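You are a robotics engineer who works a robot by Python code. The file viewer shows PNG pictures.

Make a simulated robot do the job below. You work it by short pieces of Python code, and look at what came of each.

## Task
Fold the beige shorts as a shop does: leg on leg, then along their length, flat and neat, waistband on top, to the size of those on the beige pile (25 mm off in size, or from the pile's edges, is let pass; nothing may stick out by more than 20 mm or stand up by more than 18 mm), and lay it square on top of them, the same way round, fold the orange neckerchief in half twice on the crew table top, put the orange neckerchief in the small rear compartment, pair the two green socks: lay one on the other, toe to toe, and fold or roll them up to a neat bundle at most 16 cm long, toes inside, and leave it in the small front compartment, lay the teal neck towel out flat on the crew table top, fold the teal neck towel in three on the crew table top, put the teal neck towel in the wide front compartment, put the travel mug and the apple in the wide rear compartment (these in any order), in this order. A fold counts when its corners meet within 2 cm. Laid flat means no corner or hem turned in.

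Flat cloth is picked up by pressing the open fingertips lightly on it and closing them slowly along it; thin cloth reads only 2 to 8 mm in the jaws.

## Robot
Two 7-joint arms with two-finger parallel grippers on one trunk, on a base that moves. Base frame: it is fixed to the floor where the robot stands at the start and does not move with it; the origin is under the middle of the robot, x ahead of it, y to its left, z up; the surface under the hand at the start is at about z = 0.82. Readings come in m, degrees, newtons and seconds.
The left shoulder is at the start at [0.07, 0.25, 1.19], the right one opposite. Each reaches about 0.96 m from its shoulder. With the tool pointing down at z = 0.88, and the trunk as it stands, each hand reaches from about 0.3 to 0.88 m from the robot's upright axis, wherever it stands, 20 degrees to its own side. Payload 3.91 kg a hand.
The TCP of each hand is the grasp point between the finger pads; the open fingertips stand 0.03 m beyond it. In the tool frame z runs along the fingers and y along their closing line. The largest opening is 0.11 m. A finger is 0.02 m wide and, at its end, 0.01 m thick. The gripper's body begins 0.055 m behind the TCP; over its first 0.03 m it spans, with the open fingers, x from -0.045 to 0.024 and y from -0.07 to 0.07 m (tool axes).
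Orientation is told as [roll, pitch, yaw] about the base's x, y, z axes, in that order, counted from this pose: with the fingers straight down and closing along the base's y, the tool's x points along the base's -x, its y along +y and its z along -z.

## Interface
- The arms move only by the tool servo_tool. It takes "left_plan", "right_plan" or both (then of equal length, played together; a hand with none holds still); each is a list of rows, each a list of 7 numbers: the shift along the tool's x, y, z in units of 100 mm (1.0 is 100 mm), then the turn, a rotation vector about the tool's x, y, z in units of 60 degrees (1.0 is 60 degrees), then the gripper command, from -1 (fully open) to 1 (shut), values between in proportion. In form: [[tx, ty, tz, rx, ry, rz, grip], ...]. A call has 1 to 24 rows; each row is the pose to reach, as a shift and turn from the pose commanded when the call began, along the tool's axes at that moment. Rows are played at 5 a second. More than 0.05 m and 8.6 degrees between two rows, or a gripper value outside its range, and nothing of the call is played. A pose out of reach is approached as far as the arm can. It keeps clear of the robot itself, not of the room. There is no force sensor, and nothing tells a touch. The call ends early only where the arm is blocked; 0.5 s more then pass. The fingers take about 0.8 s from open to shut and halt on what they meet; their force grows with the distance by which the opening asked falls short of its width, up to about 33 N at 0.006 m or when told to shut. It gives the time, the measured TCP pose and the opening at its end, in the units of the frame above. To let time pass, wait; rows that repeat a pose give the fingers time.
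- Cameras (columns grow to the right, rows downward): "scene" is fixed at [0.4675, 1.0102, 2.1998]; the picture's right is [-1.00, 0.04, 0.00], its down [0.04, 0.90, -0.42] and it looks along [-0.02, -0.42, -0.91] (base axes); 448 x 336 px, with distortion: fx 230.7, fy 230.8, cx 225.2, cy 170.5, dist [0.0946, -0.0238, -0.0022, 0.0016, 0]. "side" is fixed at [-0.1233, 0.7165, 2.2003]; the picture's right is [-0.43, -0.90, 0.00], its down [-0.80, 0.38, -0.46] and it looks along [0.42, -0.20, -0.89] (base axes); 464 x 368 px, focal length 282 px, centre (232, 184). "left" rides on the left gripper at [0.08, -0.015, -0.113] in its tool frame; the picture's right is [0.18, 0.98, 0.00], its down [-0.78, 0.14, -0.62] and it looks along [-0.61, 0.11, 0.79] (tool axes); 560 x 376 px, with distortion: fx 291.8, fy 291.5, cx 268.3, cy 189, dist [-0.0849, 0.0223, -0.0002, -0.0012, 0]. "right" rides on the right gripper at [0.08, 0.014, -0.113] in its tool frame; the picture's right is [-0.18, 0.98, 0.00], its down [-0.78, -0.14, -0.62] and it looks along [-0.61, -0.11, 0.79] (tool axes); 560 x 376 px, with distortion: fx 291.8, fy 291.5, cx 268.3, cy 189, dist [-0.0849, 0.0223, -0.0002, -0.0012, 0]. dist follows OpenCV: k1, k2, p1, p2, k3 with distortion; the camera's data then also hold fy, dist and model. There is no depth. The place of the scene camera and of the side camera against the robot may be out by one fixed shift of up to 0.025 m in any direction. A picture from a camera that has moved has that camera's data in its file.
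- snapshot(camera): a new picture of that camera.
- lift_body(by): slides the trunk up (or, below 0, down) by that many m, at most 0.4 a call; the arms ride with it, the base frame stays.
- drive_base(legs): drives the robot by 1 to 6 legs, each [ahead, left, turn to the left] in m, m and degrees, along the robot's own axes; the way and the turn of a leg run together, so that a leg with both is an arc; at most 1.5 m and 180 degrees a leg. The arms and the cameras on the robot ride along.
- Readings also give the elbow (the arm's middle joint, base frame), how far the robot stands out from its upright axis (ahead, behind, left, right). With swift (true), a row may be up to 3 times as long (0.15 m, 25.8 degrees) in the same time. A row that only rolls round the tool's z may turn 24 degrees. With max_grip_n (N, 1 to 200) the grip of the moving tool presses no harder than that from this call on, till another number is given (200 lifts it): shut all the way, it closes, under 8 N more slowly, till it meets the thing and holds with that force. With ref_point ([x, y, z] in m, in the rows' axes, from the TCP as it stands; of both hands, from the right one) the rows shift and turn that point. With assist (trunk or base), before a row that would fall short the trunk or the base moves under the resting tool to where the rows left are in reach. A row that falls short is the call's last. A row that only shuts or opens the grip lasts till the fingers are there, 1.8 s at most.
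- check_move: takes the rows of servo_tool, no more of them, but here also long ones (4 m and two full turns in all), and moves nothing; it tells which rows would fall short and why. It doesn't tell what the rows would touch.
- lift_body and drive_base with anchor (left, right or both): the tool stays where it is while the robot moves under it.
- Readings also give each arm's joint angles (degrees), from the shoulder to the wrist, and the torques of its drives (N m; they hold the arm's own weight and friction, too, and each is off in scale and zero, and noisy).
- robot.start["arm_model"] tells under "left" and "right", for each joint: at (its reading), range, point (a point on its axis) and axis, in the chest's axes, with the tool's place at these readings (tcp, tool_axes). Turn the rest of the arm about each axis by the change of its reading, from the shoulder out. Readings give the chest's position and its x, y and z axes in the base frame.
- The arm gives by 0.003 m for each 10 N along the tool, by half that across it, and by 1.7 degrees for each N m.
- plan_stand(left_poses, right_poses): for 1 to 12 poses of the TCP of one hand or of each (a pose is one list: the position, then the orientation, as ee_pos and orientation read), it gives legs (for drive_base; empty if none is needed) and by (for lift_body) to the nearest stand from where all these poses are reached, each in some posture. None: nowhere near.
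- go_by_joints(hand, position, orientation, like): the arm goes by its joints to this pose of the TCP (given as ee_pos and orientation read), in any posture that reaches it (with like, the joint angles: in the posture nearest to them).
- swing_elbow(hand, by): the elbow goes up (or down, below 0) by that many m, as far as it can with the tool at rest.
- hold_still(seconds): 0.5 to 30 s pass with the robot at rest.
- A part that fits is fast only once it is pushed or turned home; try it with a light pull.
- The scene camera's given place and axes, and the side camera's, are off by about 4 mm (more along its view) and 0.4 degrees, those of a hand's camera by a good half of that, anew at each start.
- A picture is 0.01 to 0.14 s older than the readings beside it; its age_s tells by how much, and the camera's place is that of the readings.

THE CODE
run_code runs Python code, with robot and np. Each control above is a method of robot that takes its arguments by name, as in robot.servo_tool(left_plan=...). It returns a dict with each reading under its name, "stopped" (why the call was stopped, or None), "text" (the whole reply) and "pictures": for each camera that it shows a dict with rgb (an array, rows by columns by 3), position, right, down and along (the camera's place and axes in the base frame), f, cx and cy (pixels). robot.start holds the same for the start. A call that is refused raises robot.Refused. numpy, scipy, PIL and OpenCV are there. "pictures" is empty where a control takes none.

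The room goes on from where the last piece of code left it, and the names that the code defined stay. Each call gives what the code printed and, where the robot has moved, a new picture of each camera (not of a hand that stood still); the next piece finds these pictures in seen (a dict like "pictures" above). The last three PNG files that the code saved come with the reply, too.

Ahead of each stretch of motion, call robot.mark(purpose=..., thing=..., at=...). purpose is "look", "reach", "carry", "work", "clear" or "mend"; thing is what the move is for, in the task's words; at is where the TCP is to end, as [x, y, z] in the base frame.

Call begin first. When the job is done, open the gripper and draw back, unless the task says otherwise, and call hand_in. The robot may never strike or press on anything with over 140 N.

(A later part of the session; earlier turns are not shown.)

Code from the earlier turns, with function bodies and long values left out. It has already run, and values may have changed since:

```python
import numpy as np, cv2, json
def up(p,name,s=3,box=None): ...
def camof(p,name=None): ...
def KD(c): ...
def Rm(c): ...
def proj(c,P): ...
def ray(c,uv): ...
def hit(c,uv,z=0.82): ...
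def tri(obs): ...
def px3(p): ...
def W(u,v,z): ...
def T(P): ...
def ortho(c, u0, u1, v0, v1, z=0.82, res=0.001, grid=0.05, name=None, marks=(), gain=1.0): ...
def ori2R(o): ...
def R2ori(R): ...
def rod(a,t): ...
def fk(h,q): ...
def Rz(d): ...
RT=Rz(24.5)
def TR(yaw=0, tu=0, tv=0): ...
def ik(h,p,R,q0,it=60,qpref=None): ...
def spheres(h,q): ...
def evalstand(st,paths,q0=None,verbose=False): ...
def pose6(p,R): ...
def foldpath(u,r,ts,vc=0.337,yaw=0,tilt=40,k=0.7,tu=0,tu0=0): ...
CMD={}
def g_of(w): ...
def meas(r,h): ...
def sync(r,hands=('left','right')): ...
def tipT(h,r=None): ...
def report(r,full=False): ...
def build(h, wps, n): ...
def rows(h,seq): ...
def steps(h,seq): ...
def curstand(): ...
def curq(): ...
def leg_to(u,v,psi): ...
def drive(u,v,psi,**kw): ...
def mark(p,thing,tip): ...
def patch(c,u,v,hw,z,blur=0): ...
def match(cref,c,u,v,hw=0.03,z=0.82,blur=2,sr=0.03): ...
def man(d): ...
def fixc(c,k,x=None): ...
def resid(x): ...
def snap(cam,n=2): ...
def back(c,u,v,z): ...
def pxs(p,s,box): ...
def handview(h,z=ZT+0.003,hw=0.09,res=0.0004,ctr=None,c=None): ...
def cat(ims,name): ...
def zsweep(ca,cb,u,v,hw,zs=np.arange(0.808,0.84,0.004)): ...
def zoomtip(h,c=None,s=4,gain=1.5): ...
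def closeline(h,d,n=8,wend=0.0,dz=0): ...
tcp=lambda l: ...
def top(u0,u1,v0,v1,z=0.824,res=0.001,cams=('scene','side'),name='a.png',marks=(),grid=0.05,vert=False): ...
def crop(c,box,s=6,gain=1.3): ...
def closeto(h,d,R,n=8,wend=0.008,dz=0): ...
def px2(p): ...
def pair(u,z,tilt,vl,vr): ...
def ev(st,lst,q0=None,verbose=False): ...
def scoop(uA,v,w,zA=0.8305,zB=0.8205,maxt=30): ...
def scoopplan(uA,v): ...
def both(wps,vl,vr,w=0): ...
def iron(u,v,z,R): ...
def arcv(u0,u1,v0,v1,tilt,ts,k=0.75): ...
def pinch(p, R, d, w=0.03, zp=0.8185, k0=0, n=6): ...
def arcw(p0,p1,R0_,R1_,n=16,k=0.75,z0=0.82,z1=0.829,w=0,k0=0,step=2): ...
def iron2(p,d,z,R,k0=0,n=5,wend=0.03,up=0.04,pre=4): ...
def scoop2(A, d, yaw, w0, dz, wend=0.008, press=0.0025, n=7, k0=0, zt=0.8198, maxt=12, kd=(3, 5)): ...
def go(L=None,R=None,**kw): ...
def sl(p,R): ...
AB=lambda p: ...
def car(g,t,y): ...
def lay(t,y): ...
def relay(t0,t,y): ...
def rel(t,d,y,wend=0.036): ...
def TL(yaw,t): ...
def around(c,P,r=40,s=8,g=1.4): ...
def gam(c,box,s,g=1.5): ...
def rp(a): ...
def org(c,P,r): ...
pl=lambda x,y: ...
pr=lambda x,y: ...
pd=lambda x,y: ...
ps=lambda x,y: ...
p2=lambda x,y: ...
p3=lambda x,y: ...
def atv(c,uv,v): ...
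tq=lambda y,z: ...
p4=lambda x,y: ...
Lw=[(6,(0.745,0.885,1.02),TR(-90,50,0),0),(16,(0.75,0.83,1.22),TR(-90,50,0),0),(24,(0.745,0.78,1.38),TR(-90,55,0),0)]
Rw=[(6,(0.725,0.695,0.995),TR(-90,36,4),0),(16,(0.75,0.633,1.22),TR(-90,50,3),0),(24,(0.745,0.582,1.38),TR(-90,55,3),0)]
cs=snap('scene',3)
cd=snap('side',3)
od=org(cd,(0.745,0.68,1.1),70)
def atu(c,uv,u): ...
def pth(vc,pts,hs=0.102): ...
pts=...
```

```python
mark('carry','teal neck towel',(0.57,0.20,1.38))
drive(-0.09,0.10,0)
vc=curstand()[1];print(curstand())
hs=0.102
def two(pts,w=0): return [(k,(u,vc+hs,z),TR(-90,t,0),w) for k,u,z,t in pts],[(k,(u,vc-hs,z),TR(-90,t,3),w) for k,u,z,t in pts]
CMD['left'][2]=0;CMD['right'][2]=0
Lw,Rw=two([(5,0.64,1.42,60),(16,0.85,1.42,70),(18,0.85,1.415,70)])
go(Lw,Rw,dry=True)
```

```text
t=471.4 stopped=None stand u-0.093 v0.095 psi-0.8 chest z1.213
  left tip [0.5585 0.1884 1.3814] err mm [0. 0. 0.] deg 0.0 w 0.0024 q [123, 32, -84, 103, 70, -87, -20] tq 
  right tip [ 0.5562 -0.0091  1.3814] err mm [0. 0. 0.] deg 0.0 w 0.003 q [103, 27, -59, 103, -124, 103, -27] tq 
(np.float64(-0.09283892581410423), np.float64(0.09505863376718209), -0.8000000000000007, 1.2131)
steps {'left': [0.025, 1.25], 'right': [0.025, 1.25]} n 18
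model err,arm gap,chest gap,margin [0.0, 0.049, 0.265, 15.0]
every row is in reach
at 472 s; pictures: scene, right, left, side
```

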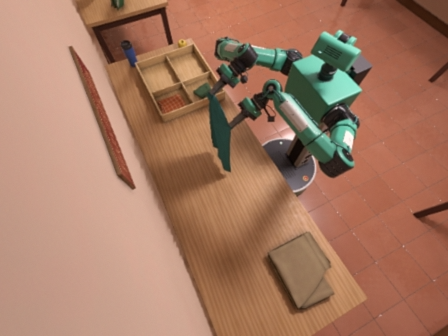

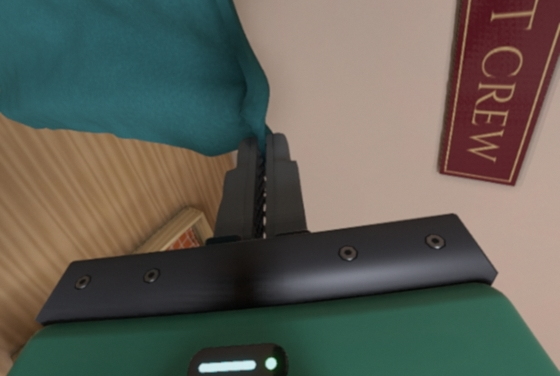

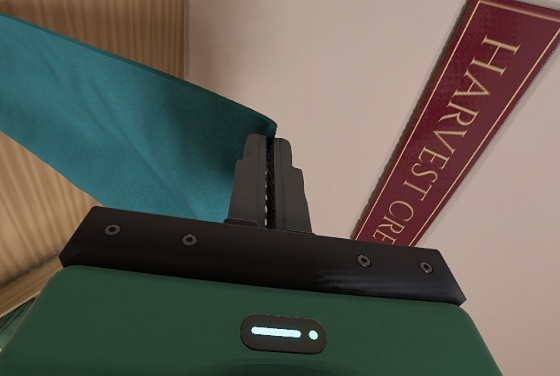

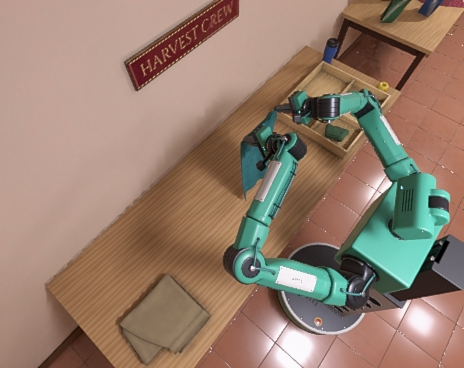

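```python
vc=0.09
Lw,Rw=two([(5,0.64,1.42,60),(16,0.85,1.42,70),(19,0.85,1.415,70)])
mark('carry','teal neck towel',(0.85,vc+hs,1.415))
go(Lw,Rw)
cs=snap('scene',3);cd=snap('side',3)
cat([around(c,(0.86,0.09,1.0),r=55,s=7) for c in(cs,cd)],'a.png')
```

```text
t=477.0 stopped=None stand u-0.093 v0.095 psi-0.8 chest z1.213
  left tip [0.8491 0.1931 1.4146] err mm [-0.9  1.2 -0.4] deg 0.2 w 0.0024 q [112, 10, -87, 45, 56, -54, -45] tq 
  right tip [ 0.8495 -0.0105  1.415 ] err mm [-0.5  1.4  0.1] deg 0.3 w 0.003 q [104, 8, -65, 44, -137, 58, -53] tq
at 478 s; pictures: scene, right, left, side, a.png
```

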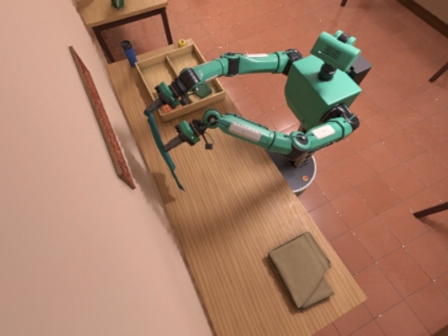

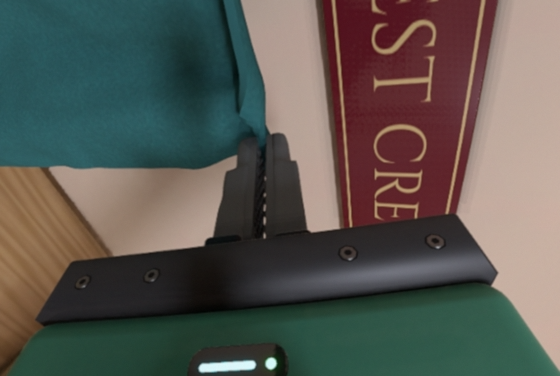

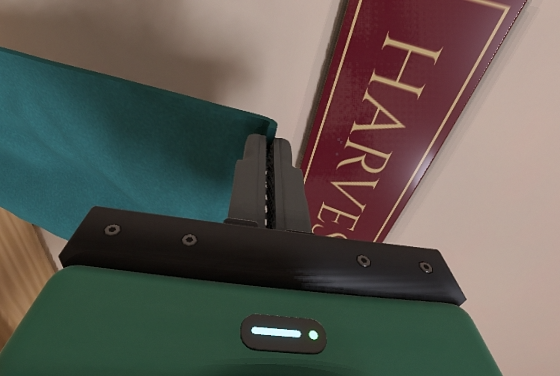

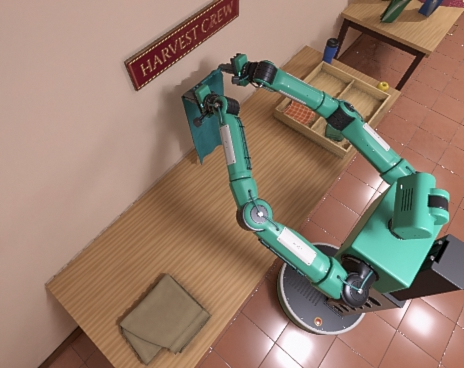

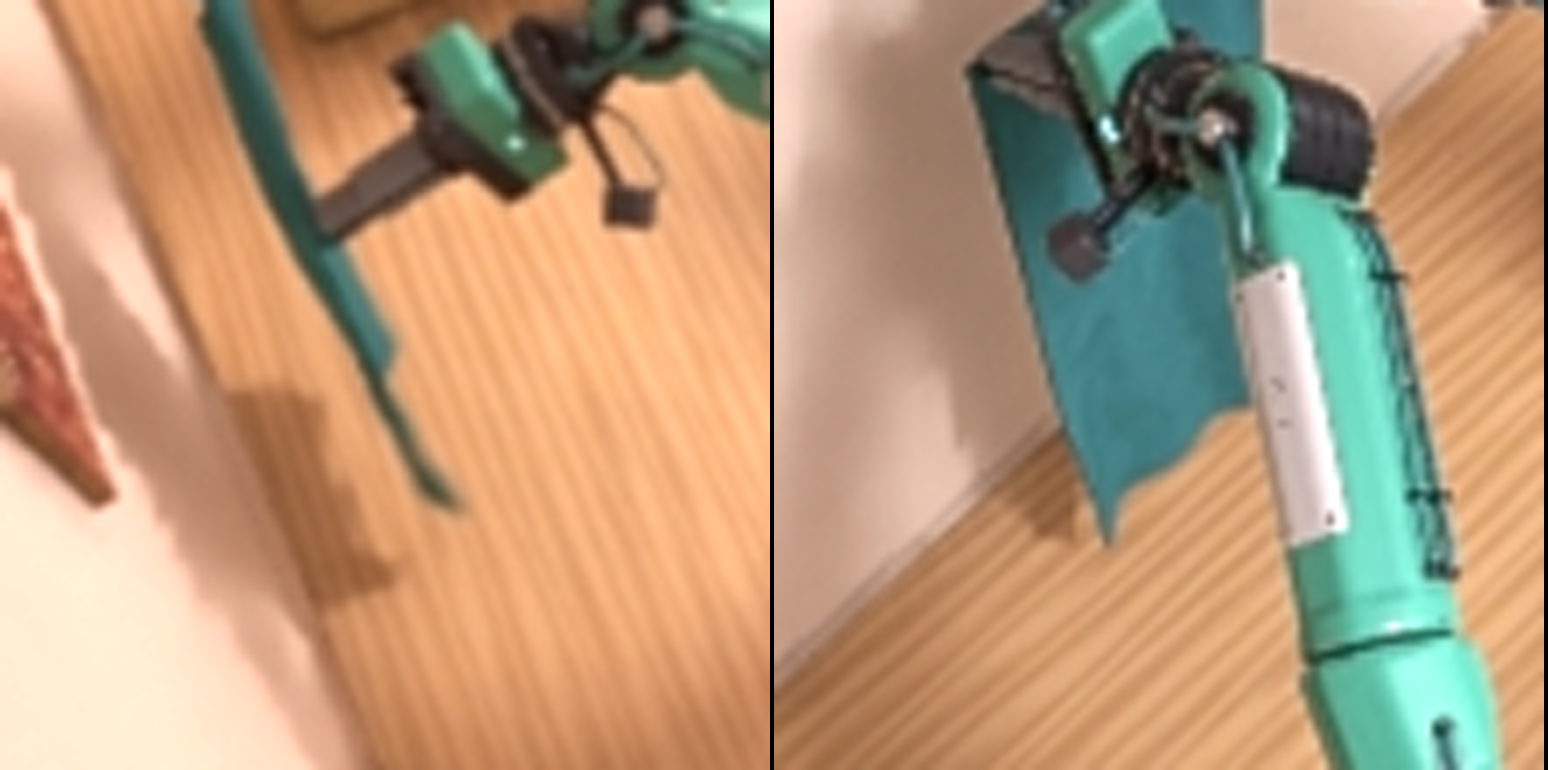

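```python
od=org(cd,(0.86,0.09,1.0),55);os_=org(cs,(0.86,0.09,1.0),55)
P,e=tri([(cs,os_+(np.array([462,515])+0.5)/7-0.5),(cd,od+(np.array([1110-774,547])+0.5)/7-0.5)]);print(T(P),e)
```

```text
[0.8499 0.1725 0.8885] [0.0018312695976100003, 0.0018312695976100163]
at 478 s; pictures: none, as the robot has not moved
```

```python
Lw,Rw=two([(3,0.85,1.378,70),(4,0.845,1.374,70),(5,0.80,1.368,68),(6,0.735,1.335,64),(7,0.695,1.27,60),(8,0.652,1.205,56),(10,0.552,1.10,50),(12,0.458,1.0,43),(15,0.358,0.895,36),(18,0.305,0.845,31),(20,0.297,0.836,30),(21,0.297,0.836,30)])
go(Lw,Rw,dry=True,swift=True)
mark('work','teal neck towel',(0.297,vc+hs,0.836))
go(Lw,Rw,swift=True)
top(0.22,0.92,-0.1,0.3,z=0.824,res=0.0008,name='a.png')
```

```text
steps {'left': [0.076, 4.0], 'right': [0.076, 4.0]} n 21
model err,arm gap,chest gap,margin [0.0, 0.052, 0.086, 4.0]
every row is in reach
t=483.4 stopped=None stand u-0.093 v0.095 psi-0.8 chest z1.212
  left tip [0.2967 0.1924 0.8367] err mm [-0.3  0.4  0.7] deg 0.1 w 0.0024 q [74, 30, -116, 138, 28, -93, 28] tq 
  right tip [ 0.2976 -0.0134  0.8356] err mm [ 0.5 -1.4 -0.5] deg 0.4 w 0.0028 q [50, 39, -92, 139, -162, 96, 5] tq
at 483 s; pictures: scene, right, left, side, a.png
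```

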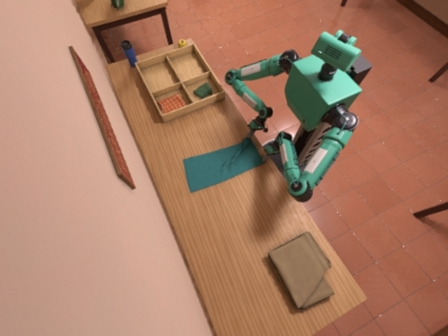

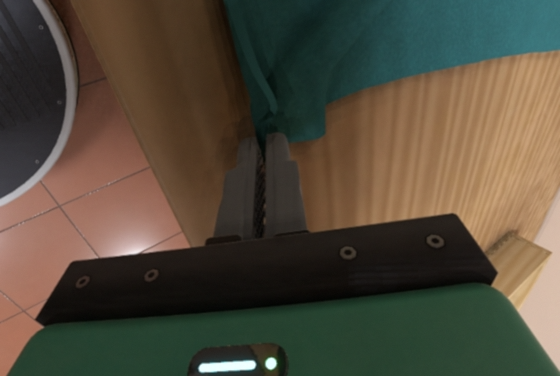

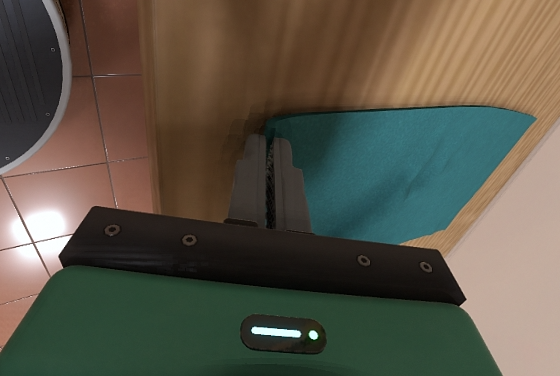

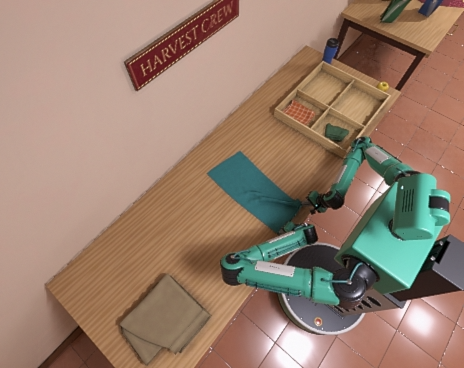

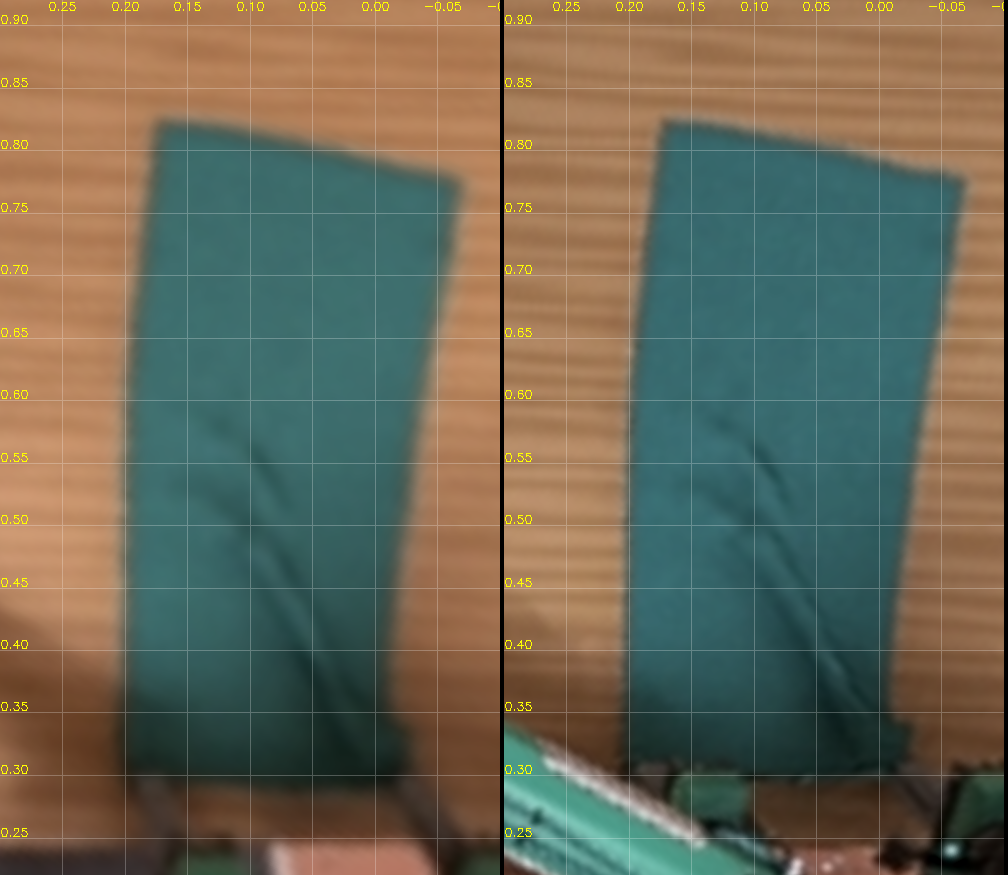

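```python
cr=snap('right',4);cl=snap('left',4)
cat([gam(cr,(190,0,400,180),5,1.7)],'a.png')
cat([ortho(cl,0.26,0.50,0.0,0.26,z=0.826,res=0.0004,grid=0.02,gain=1.6),ortho(cr,0.26,0.50,-0.07,0.12,z=0.826,res=0.0004,grid=0.02,gain=1.8)],'b.png')
```

```text
at 483 s; pictures: a.png, b.png
```

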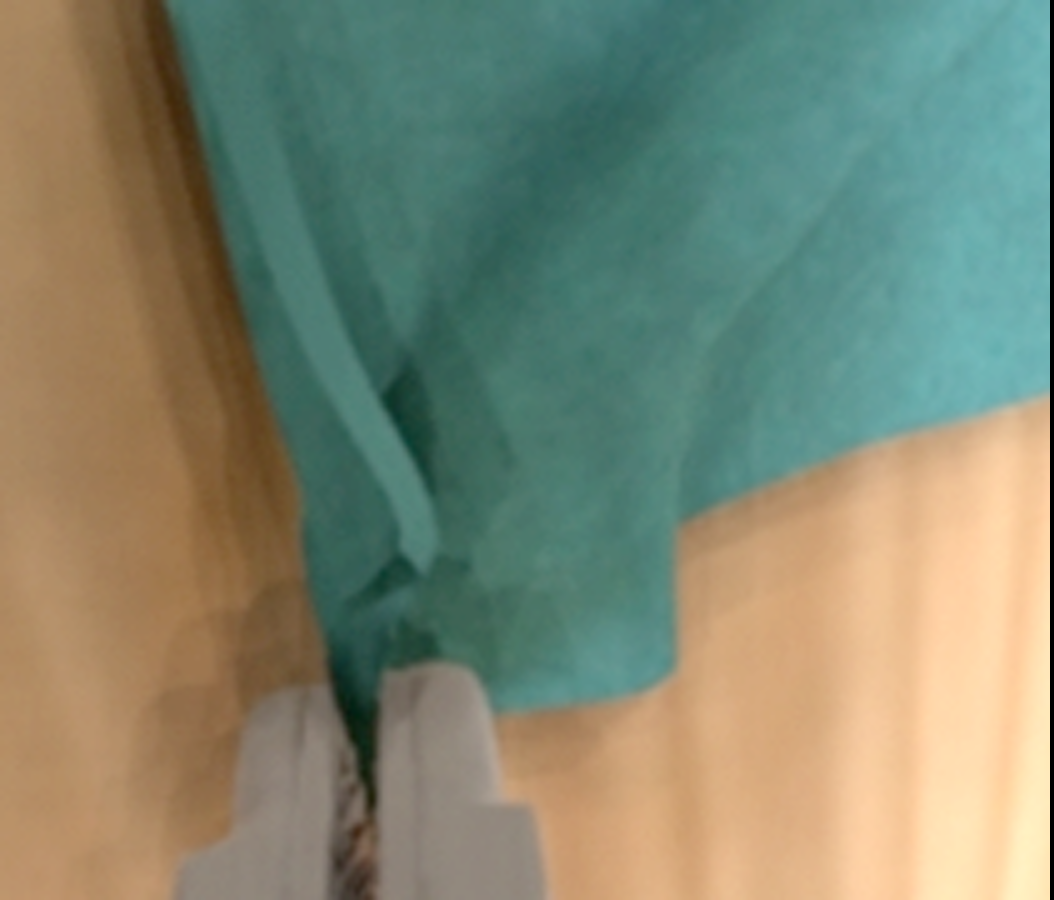

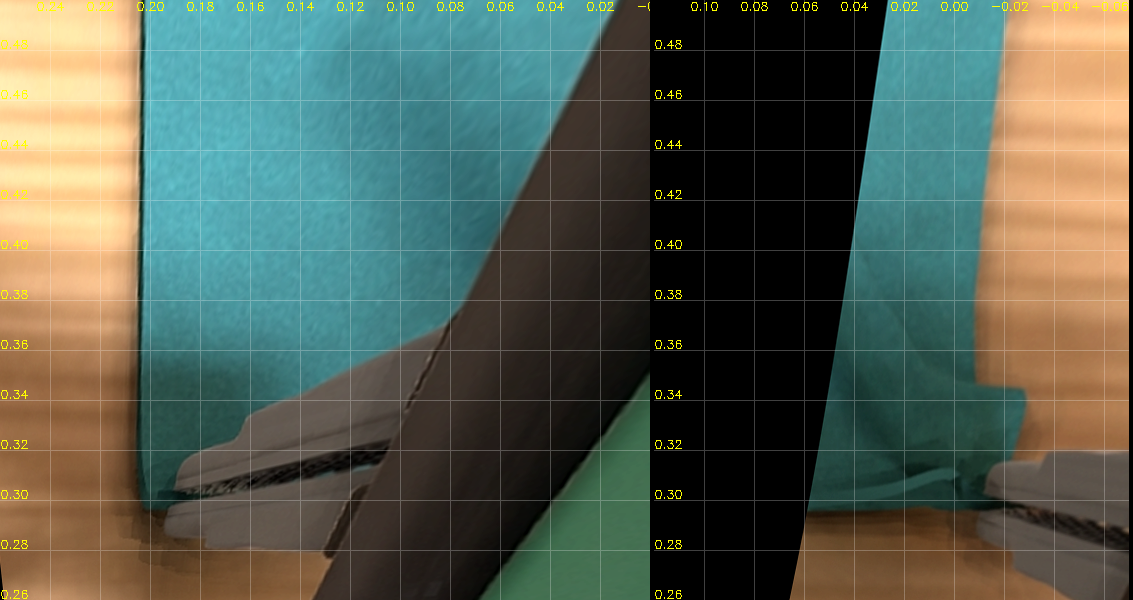

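```python
Lw=[(4,(0.296,vc+hs,0.842),TR(-90,28,0),0.026),(8,(0.283,vc+hs,0.862),TR(-90,15,0),0.035),(13,(0.31,vc+hs-0.012,0.915),TR(-90,0,0),0.05)]
Rw=[(4,(0.298,vc-hs,0.842),TR(-90,26,3),0.026),(8,(0.288,vc-hs-0.005,0.864),TR(-90,14,2),0.035),(13,(0.315,vc-hs-0.022,0.905),TR(-90,0,0),0.05)]
go(Lw,Rw,dry=True)
mark('clear','teal neck towel',(0.31,vc+hs,0.915))
go(Lw,Rw)
cr=snap('right',4);cl=snap('left',4)
cat([gam(cr,(170,0,380,170),5,1.7)],'a.png')
cat([ortho(cl,0.25,0.50,0.0,0.26,z=0.826,res=0.0004,grid=0.02,gain=1.6),ortho(cr,0.25,0.50,-0.09,0.08,z=0.826,res=0.0004,grid=0.02,gain=1.8)],'b.png')
top(0.22,0.92,-0.1,0.3,z=0.824,res=0.0008,name='c.png')
```

```text
steps {'left': [0.016, 4.003], 'right': [0.014, 3.49]} n 13
model err,arm gap,chest gap,margin [0.0, 0.054, 0.087, 4.0]
every row is in reach
t=486.5 stopped=None stand u-0.093 v0.095 psi-0.8 chest z1.211
  left tip [0.3099 0.1808 0.9156] err mm [-0.2  0.9  0.6] deg 0.2 w 0.0503 q [85, 34, -98, 129, 80, -84, 6] tq 
  right tip [ 0.3145 -0.0336  0.9053] err mm [-0.5  0.5  0.3] deg 0.2 w 0.0508 q [60, 39, -74, 129, -110, 102, -6] tq
at 486 s; pictures: scene, right, left, side, a.png, b.png, c.png
```

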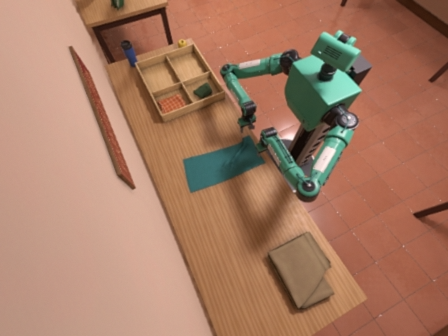

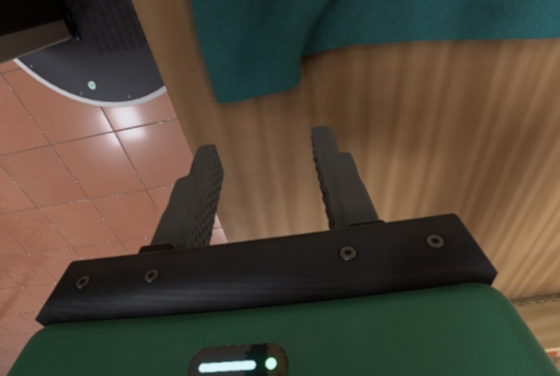

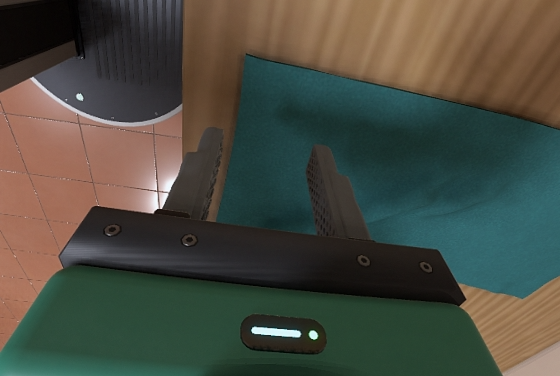

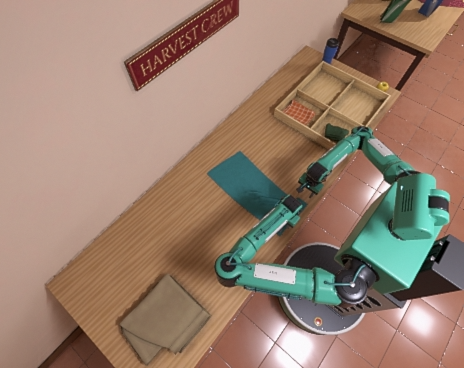

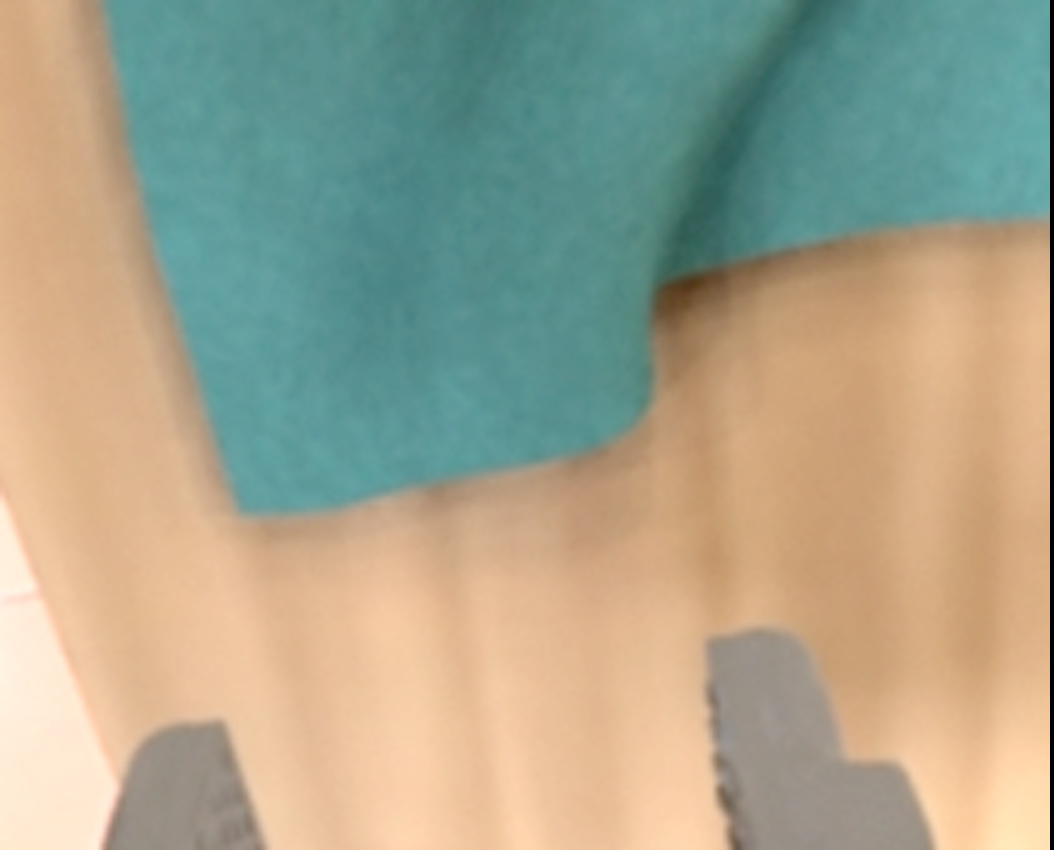

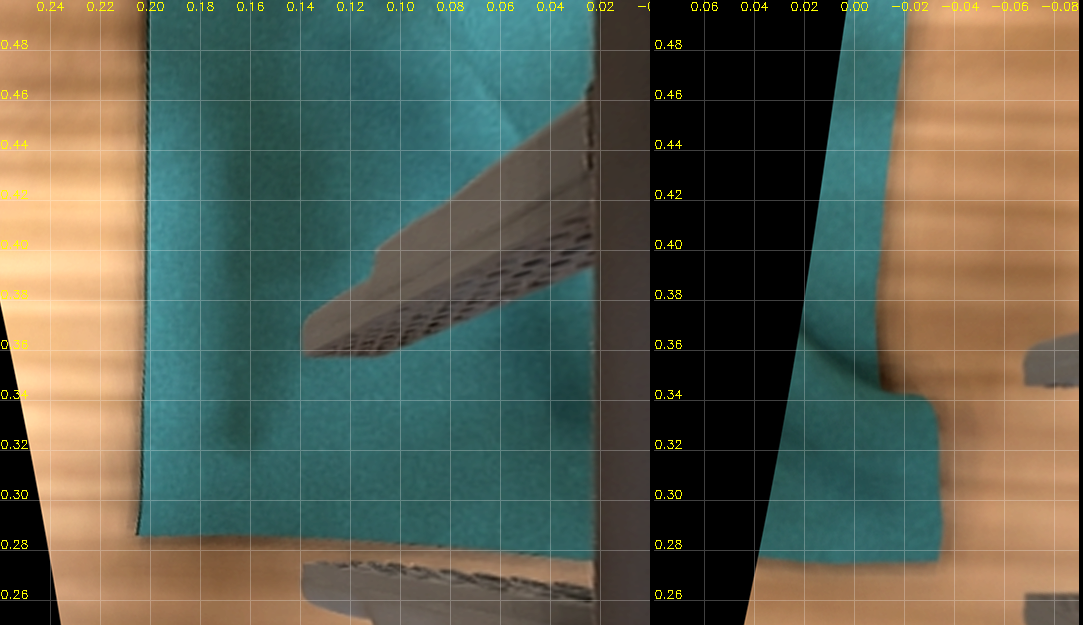

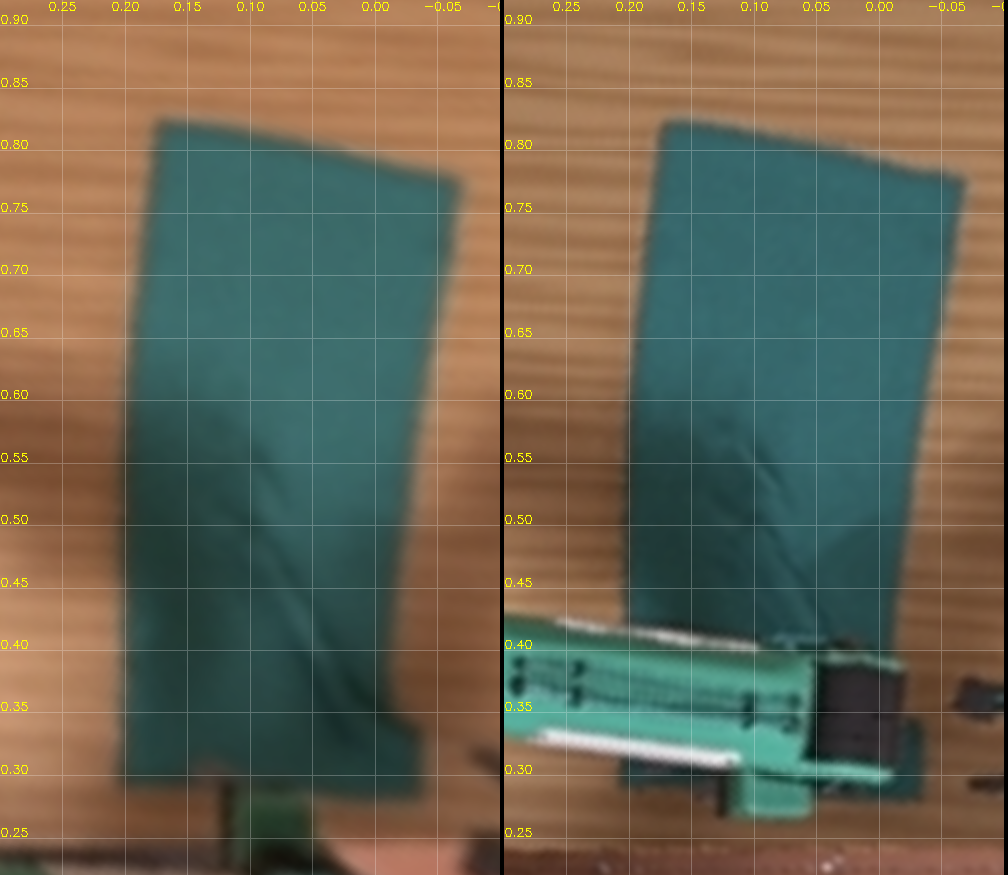

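```python
z_=0.8215;pL=(0.40,0.187);pR=np.array([0.455,0.003]);dR=np.array([0.027,-0.033])
RR0=TR(-96,0,0);RR1=TR(-88,0,0)
Lw=[(6,(*pL,0.85),TR(-90),0.09),(9,(*pL,z_),TR(-90),0.09),(19,None,None,None),(24,(0.39,0.19,0.89),TR(-90),0.06)]
Rw=[(6,(pR[0]-0.005,pR[1]-0.008,0.855),RR0,0.095),(10,(*pR,z_),RR0,0.095),(17,(*(pR+dR),z_),RR1,0.095),(19,None,None,None),(24,(0.42,-0.055,0.895),TR(-90),0.06)]
go(Lw,Rw,dry=True)
mark('work','teal neck towel',(*(pR+dR),z_))
go(Lw,Rw)
cr=snap('right',4);cl=snap('left',4)
cat([ortho(cl,0.25,0.60,0.0,0.26,z=0.824,res=0.0005,grid=0.02,gain=1.6),ortho(cr,0.25,0.60,-0.11,0.06,z=0.824,res=0.0005,grid=0.02,gain=1.8)],'b.png')
top(0.22,0.92,-0.1,0.3,z=0.824,res=0.0008,name='c.png')
```

```text
steps {'left': [0.024, 0.0], 'right': [0.032, 1.703]} n 24
model err,arm gap,chest gap,margin [0.0, 0.037, 0.199, 14.0]
every row is in reach
t=491.8 stopped=None stand u-0.093 v0.095 psi-0.8 chest z1.215
  left tip [0.3892 0.1911 0.8909] err mm [-0.8  1.2  0.9] deg 0.2 w 0.0605 q [83, 34, -99, 116, 80, -81, -6] tq 
  right tip [ 0.4193 -0.0543  0.8947] err mm [-0.7  0.7 -0.3] deg 0.1 w 0.0599 q [64, 38, -73, 113, -109, 97, -21] tq
at 492 s; pictures: scene, right, left, side, b.png, c.png
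```

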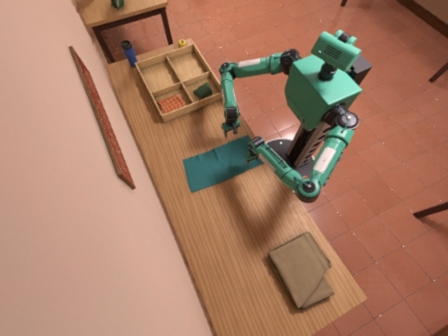

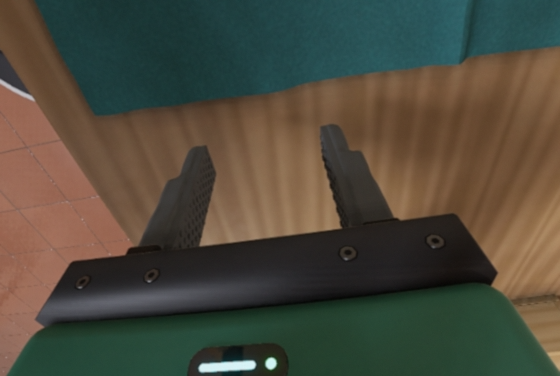

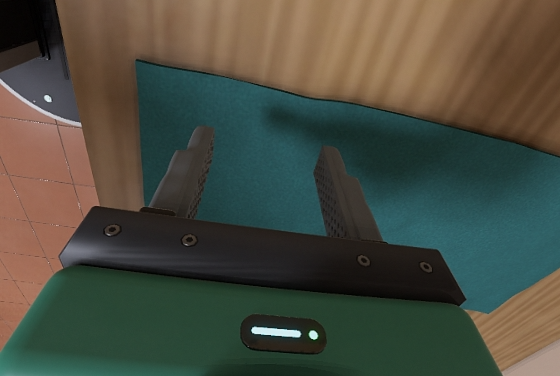

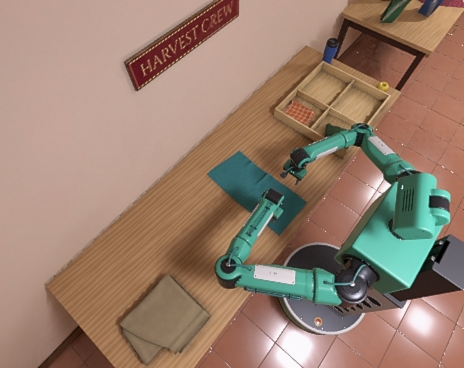

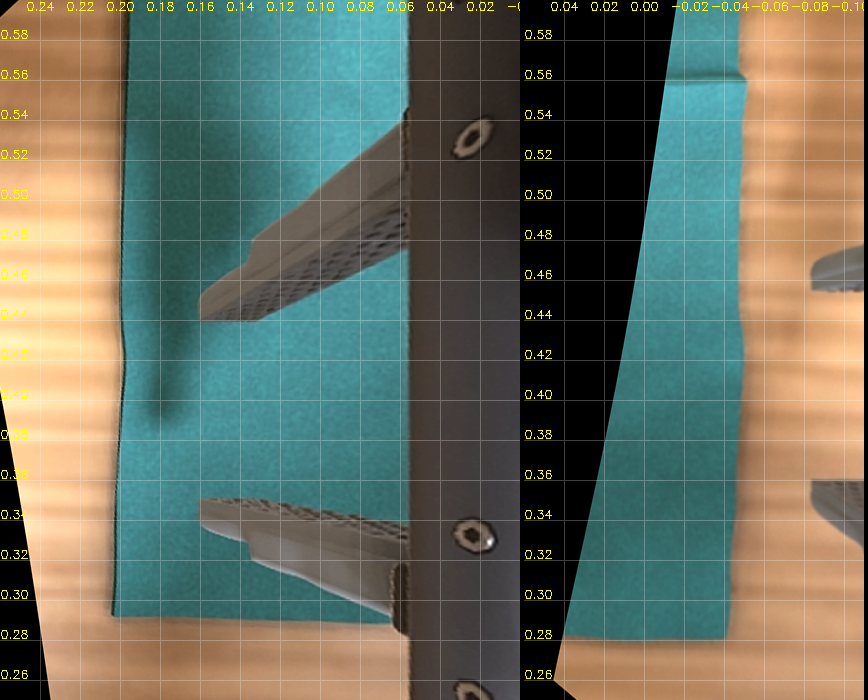

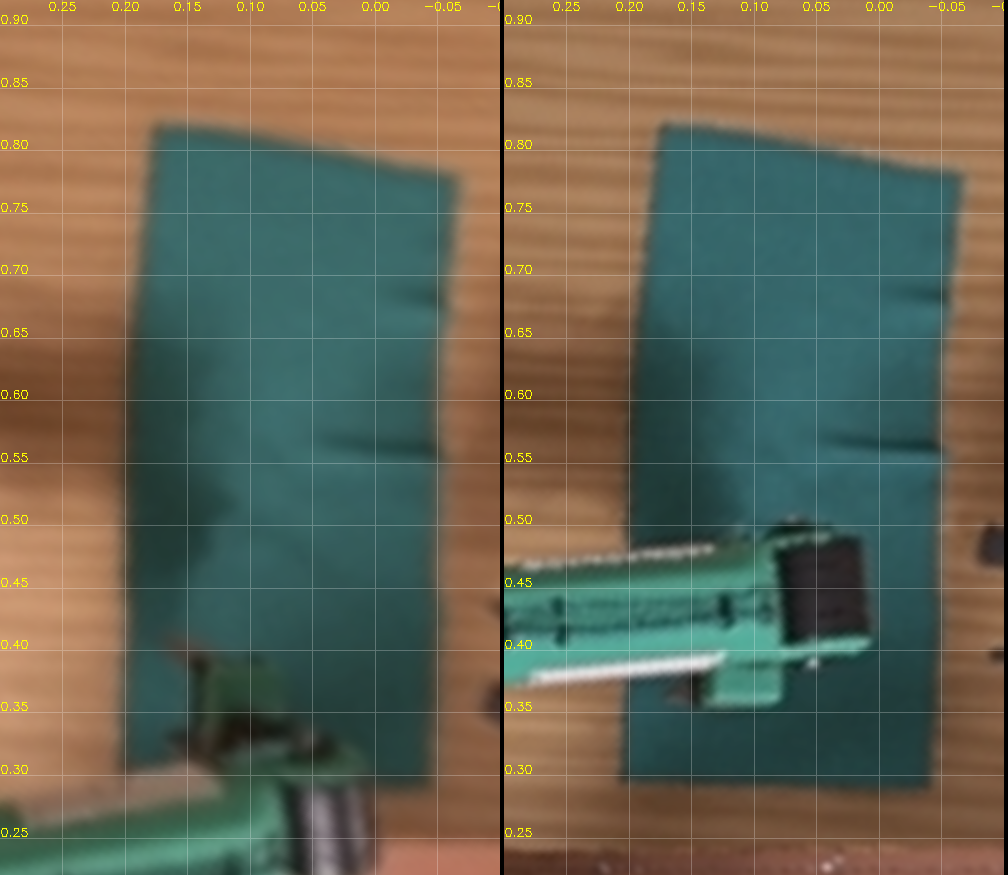

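```python
z_=0.8268;RLn=TR(-90,33,0);RRn=TR(-90,33,2)
pL=np.array([0.795,0.157]);dL=np.array([0.008,0.026]);pR=np.array([0.757,-0.040]);dR=np.array([0.040,0.020])
def dr(p,d,R,e): return [(6,(0.58,p[1]*0.6+e*0.4,0.90),TR(-90,18,0),0.02),(12,(*p,0.85),R,0),(15,(*p,z_),R,0),(22,(*(p+d),z_),R,0),(24,None,None,0),(28,(*(p+d-[0.02,0]),0.89),R,0)]
Lw=dr(pL,dL,RLn,0.19);Rw=dr(pR,dR,RRn,-0.055)
go(Lw,Rw,dry=True)
mark('work','teal neck towel',(*(pR+dR),z_))
go(Lw,Rw)
cr=snap('right',4);cl=snap('left',4)
cat([ortho(cl,0.66,0.90,0.0,0.26,z=0.824,res=0.0005,grid=0.02,gain=1.4),ortho(cr,0.66,0.90,-0.11,0.06,z=0.824,res=0.0005,grid=0.02,gain=1.5)],'b.png')
top(0.22,0.92,-0.1,0.3,z=0.824,res=0.0008,name='c.png')
```

```text
steps {'left': [0.047, 3.557], 'right': [0.039, 3.559]} n 28
model err,arm gap,chest gap,margin [0.0, 0.048, 0.269, 19.0]
every row is in reach
t=497.9 stopped=None stand u-0.093 v0.095 psi-0.8 chest z1.213
  left tip [0.7829 0.1847 0.8904] err mm [-0.   1.7  0.4] deg 0.1 w 0.0 q [82, 13, -97, 53, 63, -55, -38] tq 
  right tip [ 0.7779 -0.0185  0.8912] err mm [0.7 1.6 1.2] deg 0.4 w 0.0002 q [72, 14, -75, 55, -131, 61, -46] tq
at 498 s; pictures: scene, right, left, side, b.png, c.png
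```

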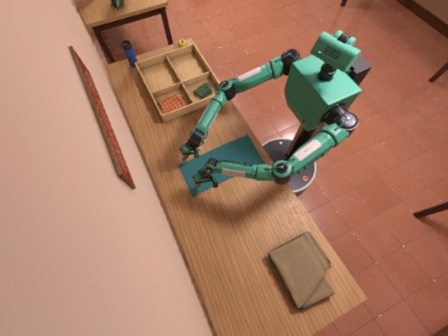

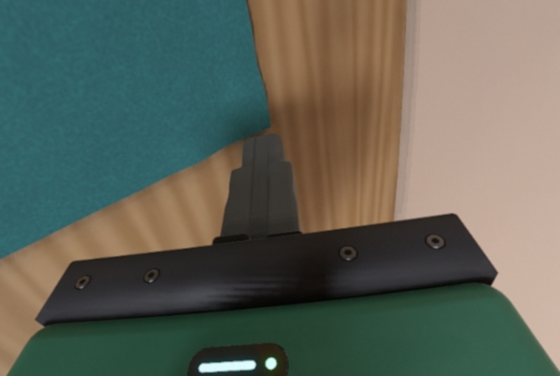

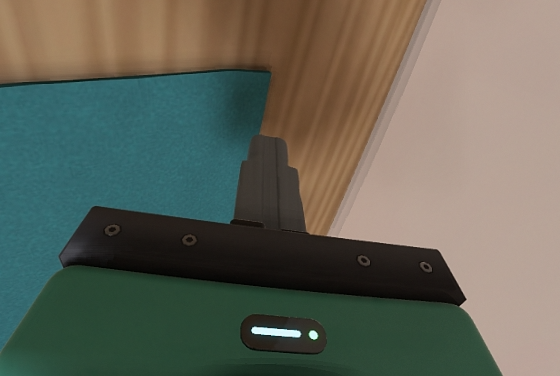

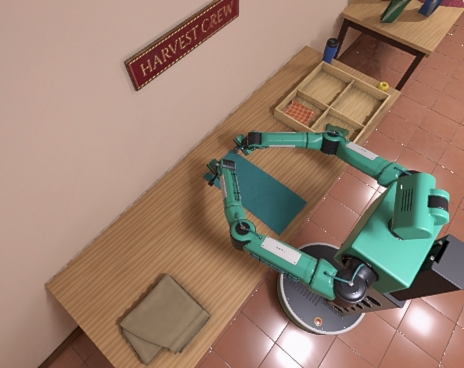

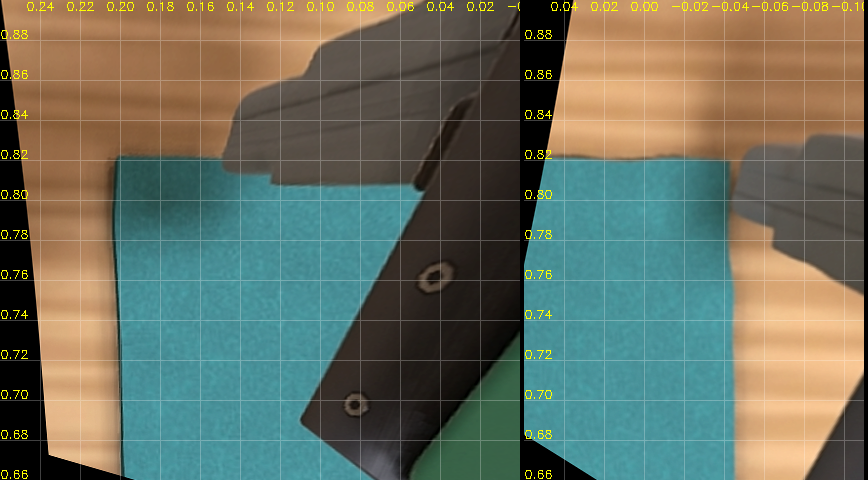

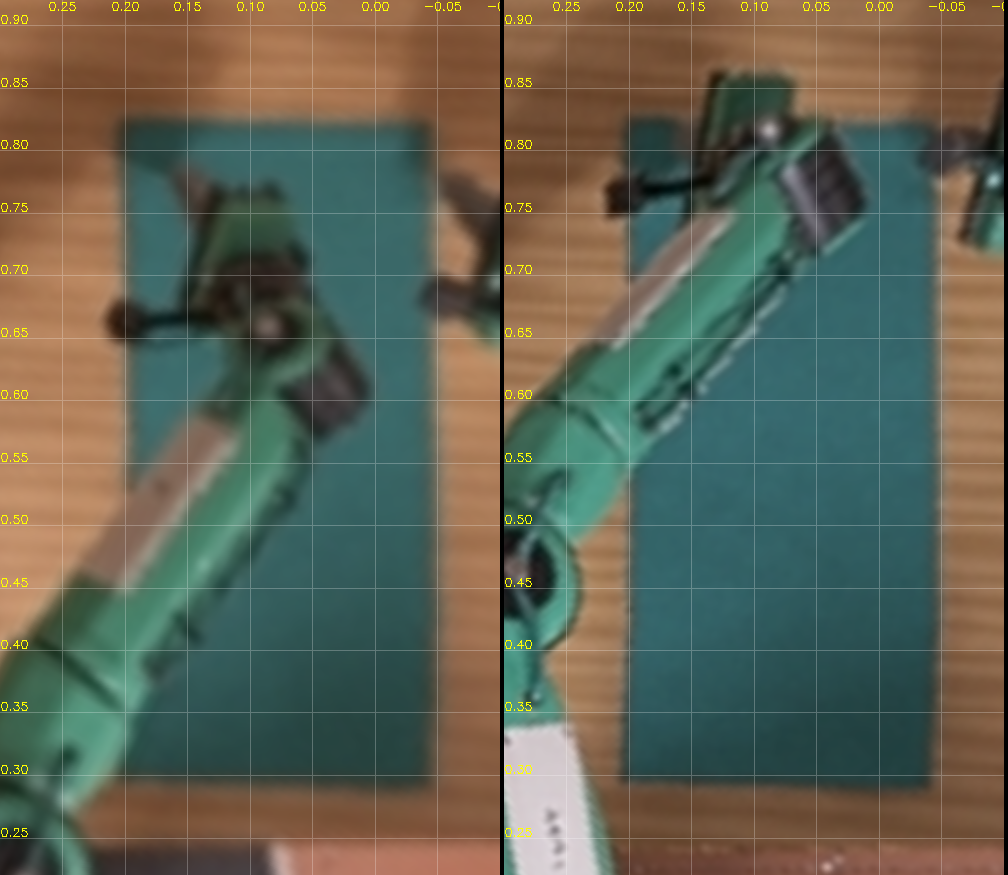

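```python
Lw=[(6,(0.60,0.183,0.915),TR(-90,18,0),0.03),(13,(0.345,0.18,0.885),TR(-90,4,0),0.068),(15,(0.322,0.18,0.872),TR(-90,3,0),0.068)]
Rw=[(6,(0.595,-0.02,0.915),TR(-90,18,1),0.03),(13,(0.338,-0.019,0.885),TR(-90,4,0),0.068),(15,(0.314,-0.019,0.872),TR(-90,3,0),0.068)]
go(Lw,Rw,dry=True)
mark('reach','teal neck towel',(0.322,0.18,0.872))
go(Lw,Rw)
cr=snap('right',4);cl=snap('left',4)
cat([ortho(cl,0.25,0.42,0.08,0.25,z=0.8235,res=0.0003,grid=0.02,gain=1.5),ortho(cr,0.25,0.42,-0.10,0.06,z=0.8235,res=0.0003,grid=0.02,gain=1.6)],'b.png')
top(0.22,0.92,-0.1,0.3,z=0.824,res=0.0008,name='c.png')
```

```text
steps {'left': [0.042, 2.968], 'right': [0.042, 2.974]} n 15
model err,arm gap,chest gap,margin [0.0, 0.041, 0.187, 16.0]
every row is in reach
t=501.3 stopped=None stand u-0.093 v0.095 psi-0.8 chest z1.213
  left tip [0.3236 0.1812 0.8721] err mm [1.6 1.4 0.1] deg 0.4 w 0.068 q [80, 34, -101, 126, 70, -82, 6] tq 
  right tip [ 0.3139 -0.0196  0.8722] err mm [-0.3 -0.6  0.1] deg 0.4 w 0.0687 q [57, 37, -77, 129, -119, 100, -5] tq
at 501 s; pictures: scene, right, left, side, b.png, c.png
```

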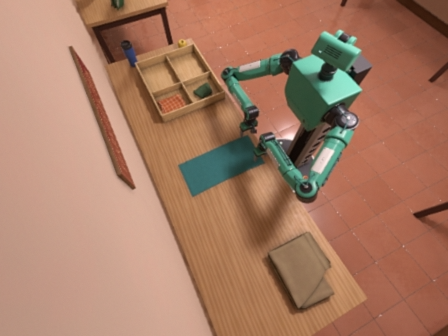

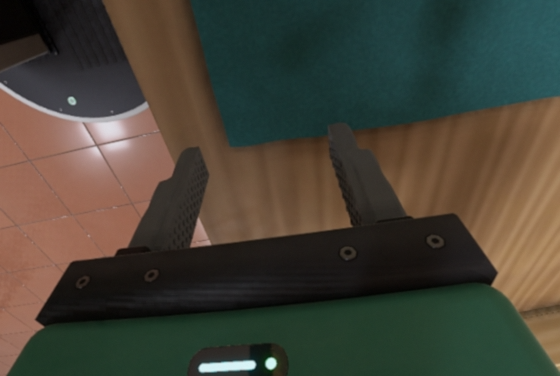

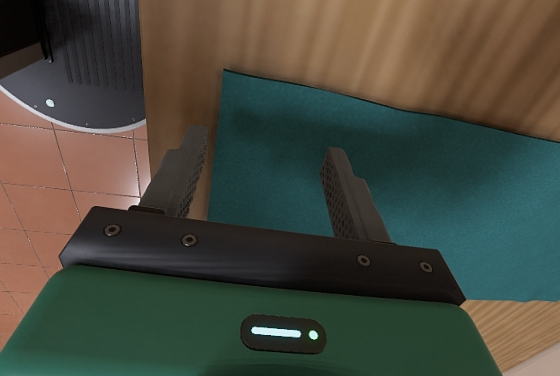

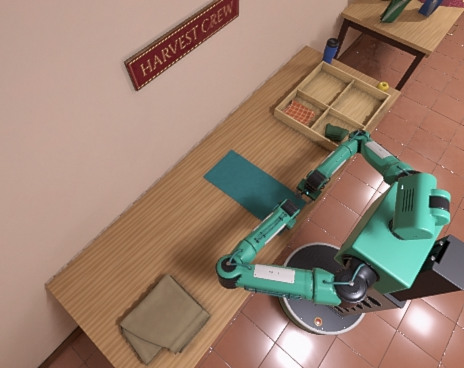

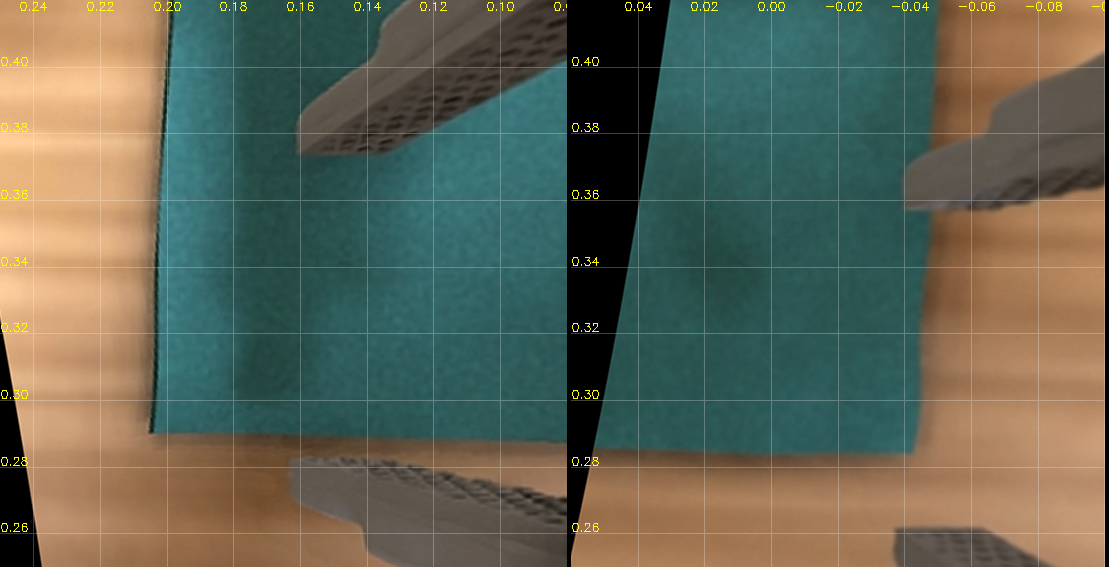

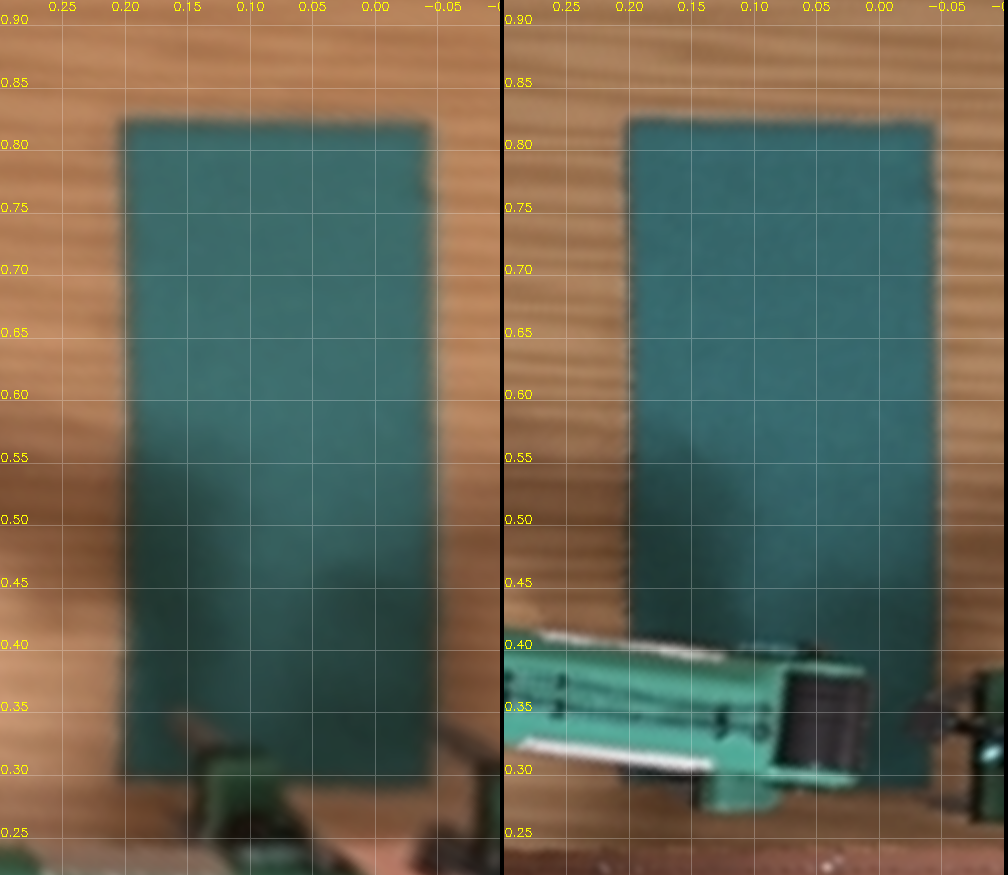

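```python
Lw=scoop2((0.3405,0.1785),(-1,0),-90,0.066,0.0037,wend=0.010,press=0.0025,n=10,kd=(4,6),maxt=9)
Rw=scoop2((0.336,-0.020),(-1,0),-90,0.066,0.0037,wend=0.010,press=0.0025,n=10,kd=(4,6),maxt=9)
go(Lw,Rw,dry=True)
mark('reach','teal neck towel',(0.336,0.1785,0.821))
go(Lw,Rw)
cat([gam(snap('left',3),(170,20,370,220),4,1.5),gam(snap('right',3),(170,20,370,220),4,1.6)],'a.png')
```

```text
steps {'left': [0.014, 1.378], 'right': [0.013, 1.378]} n 18
model err,arm gap,chest gap,margin [0.0, 0.041, 0.176, 17.0]
every row is in reach
t=505.7 stopped=None stand u-0.093 v0.095 psi-0.8 chest z1.213
  left tip [0.3379 0.1765 0.8239] err mm [ 1.9 -1.9  3.7] deg 0.8 w 0.0048 q [77, 32, -106, 124, 57, -79, 9] tq 
  right tip [ 0.3315 -0.0189  0.8232] err mm [0.3 1.  3. ] deg 0.5 w 0.006 q [54, 38, -82, 126, -131, 94, -6] tq
at 506 s; pictures: scene, right, left, side, a.png
```

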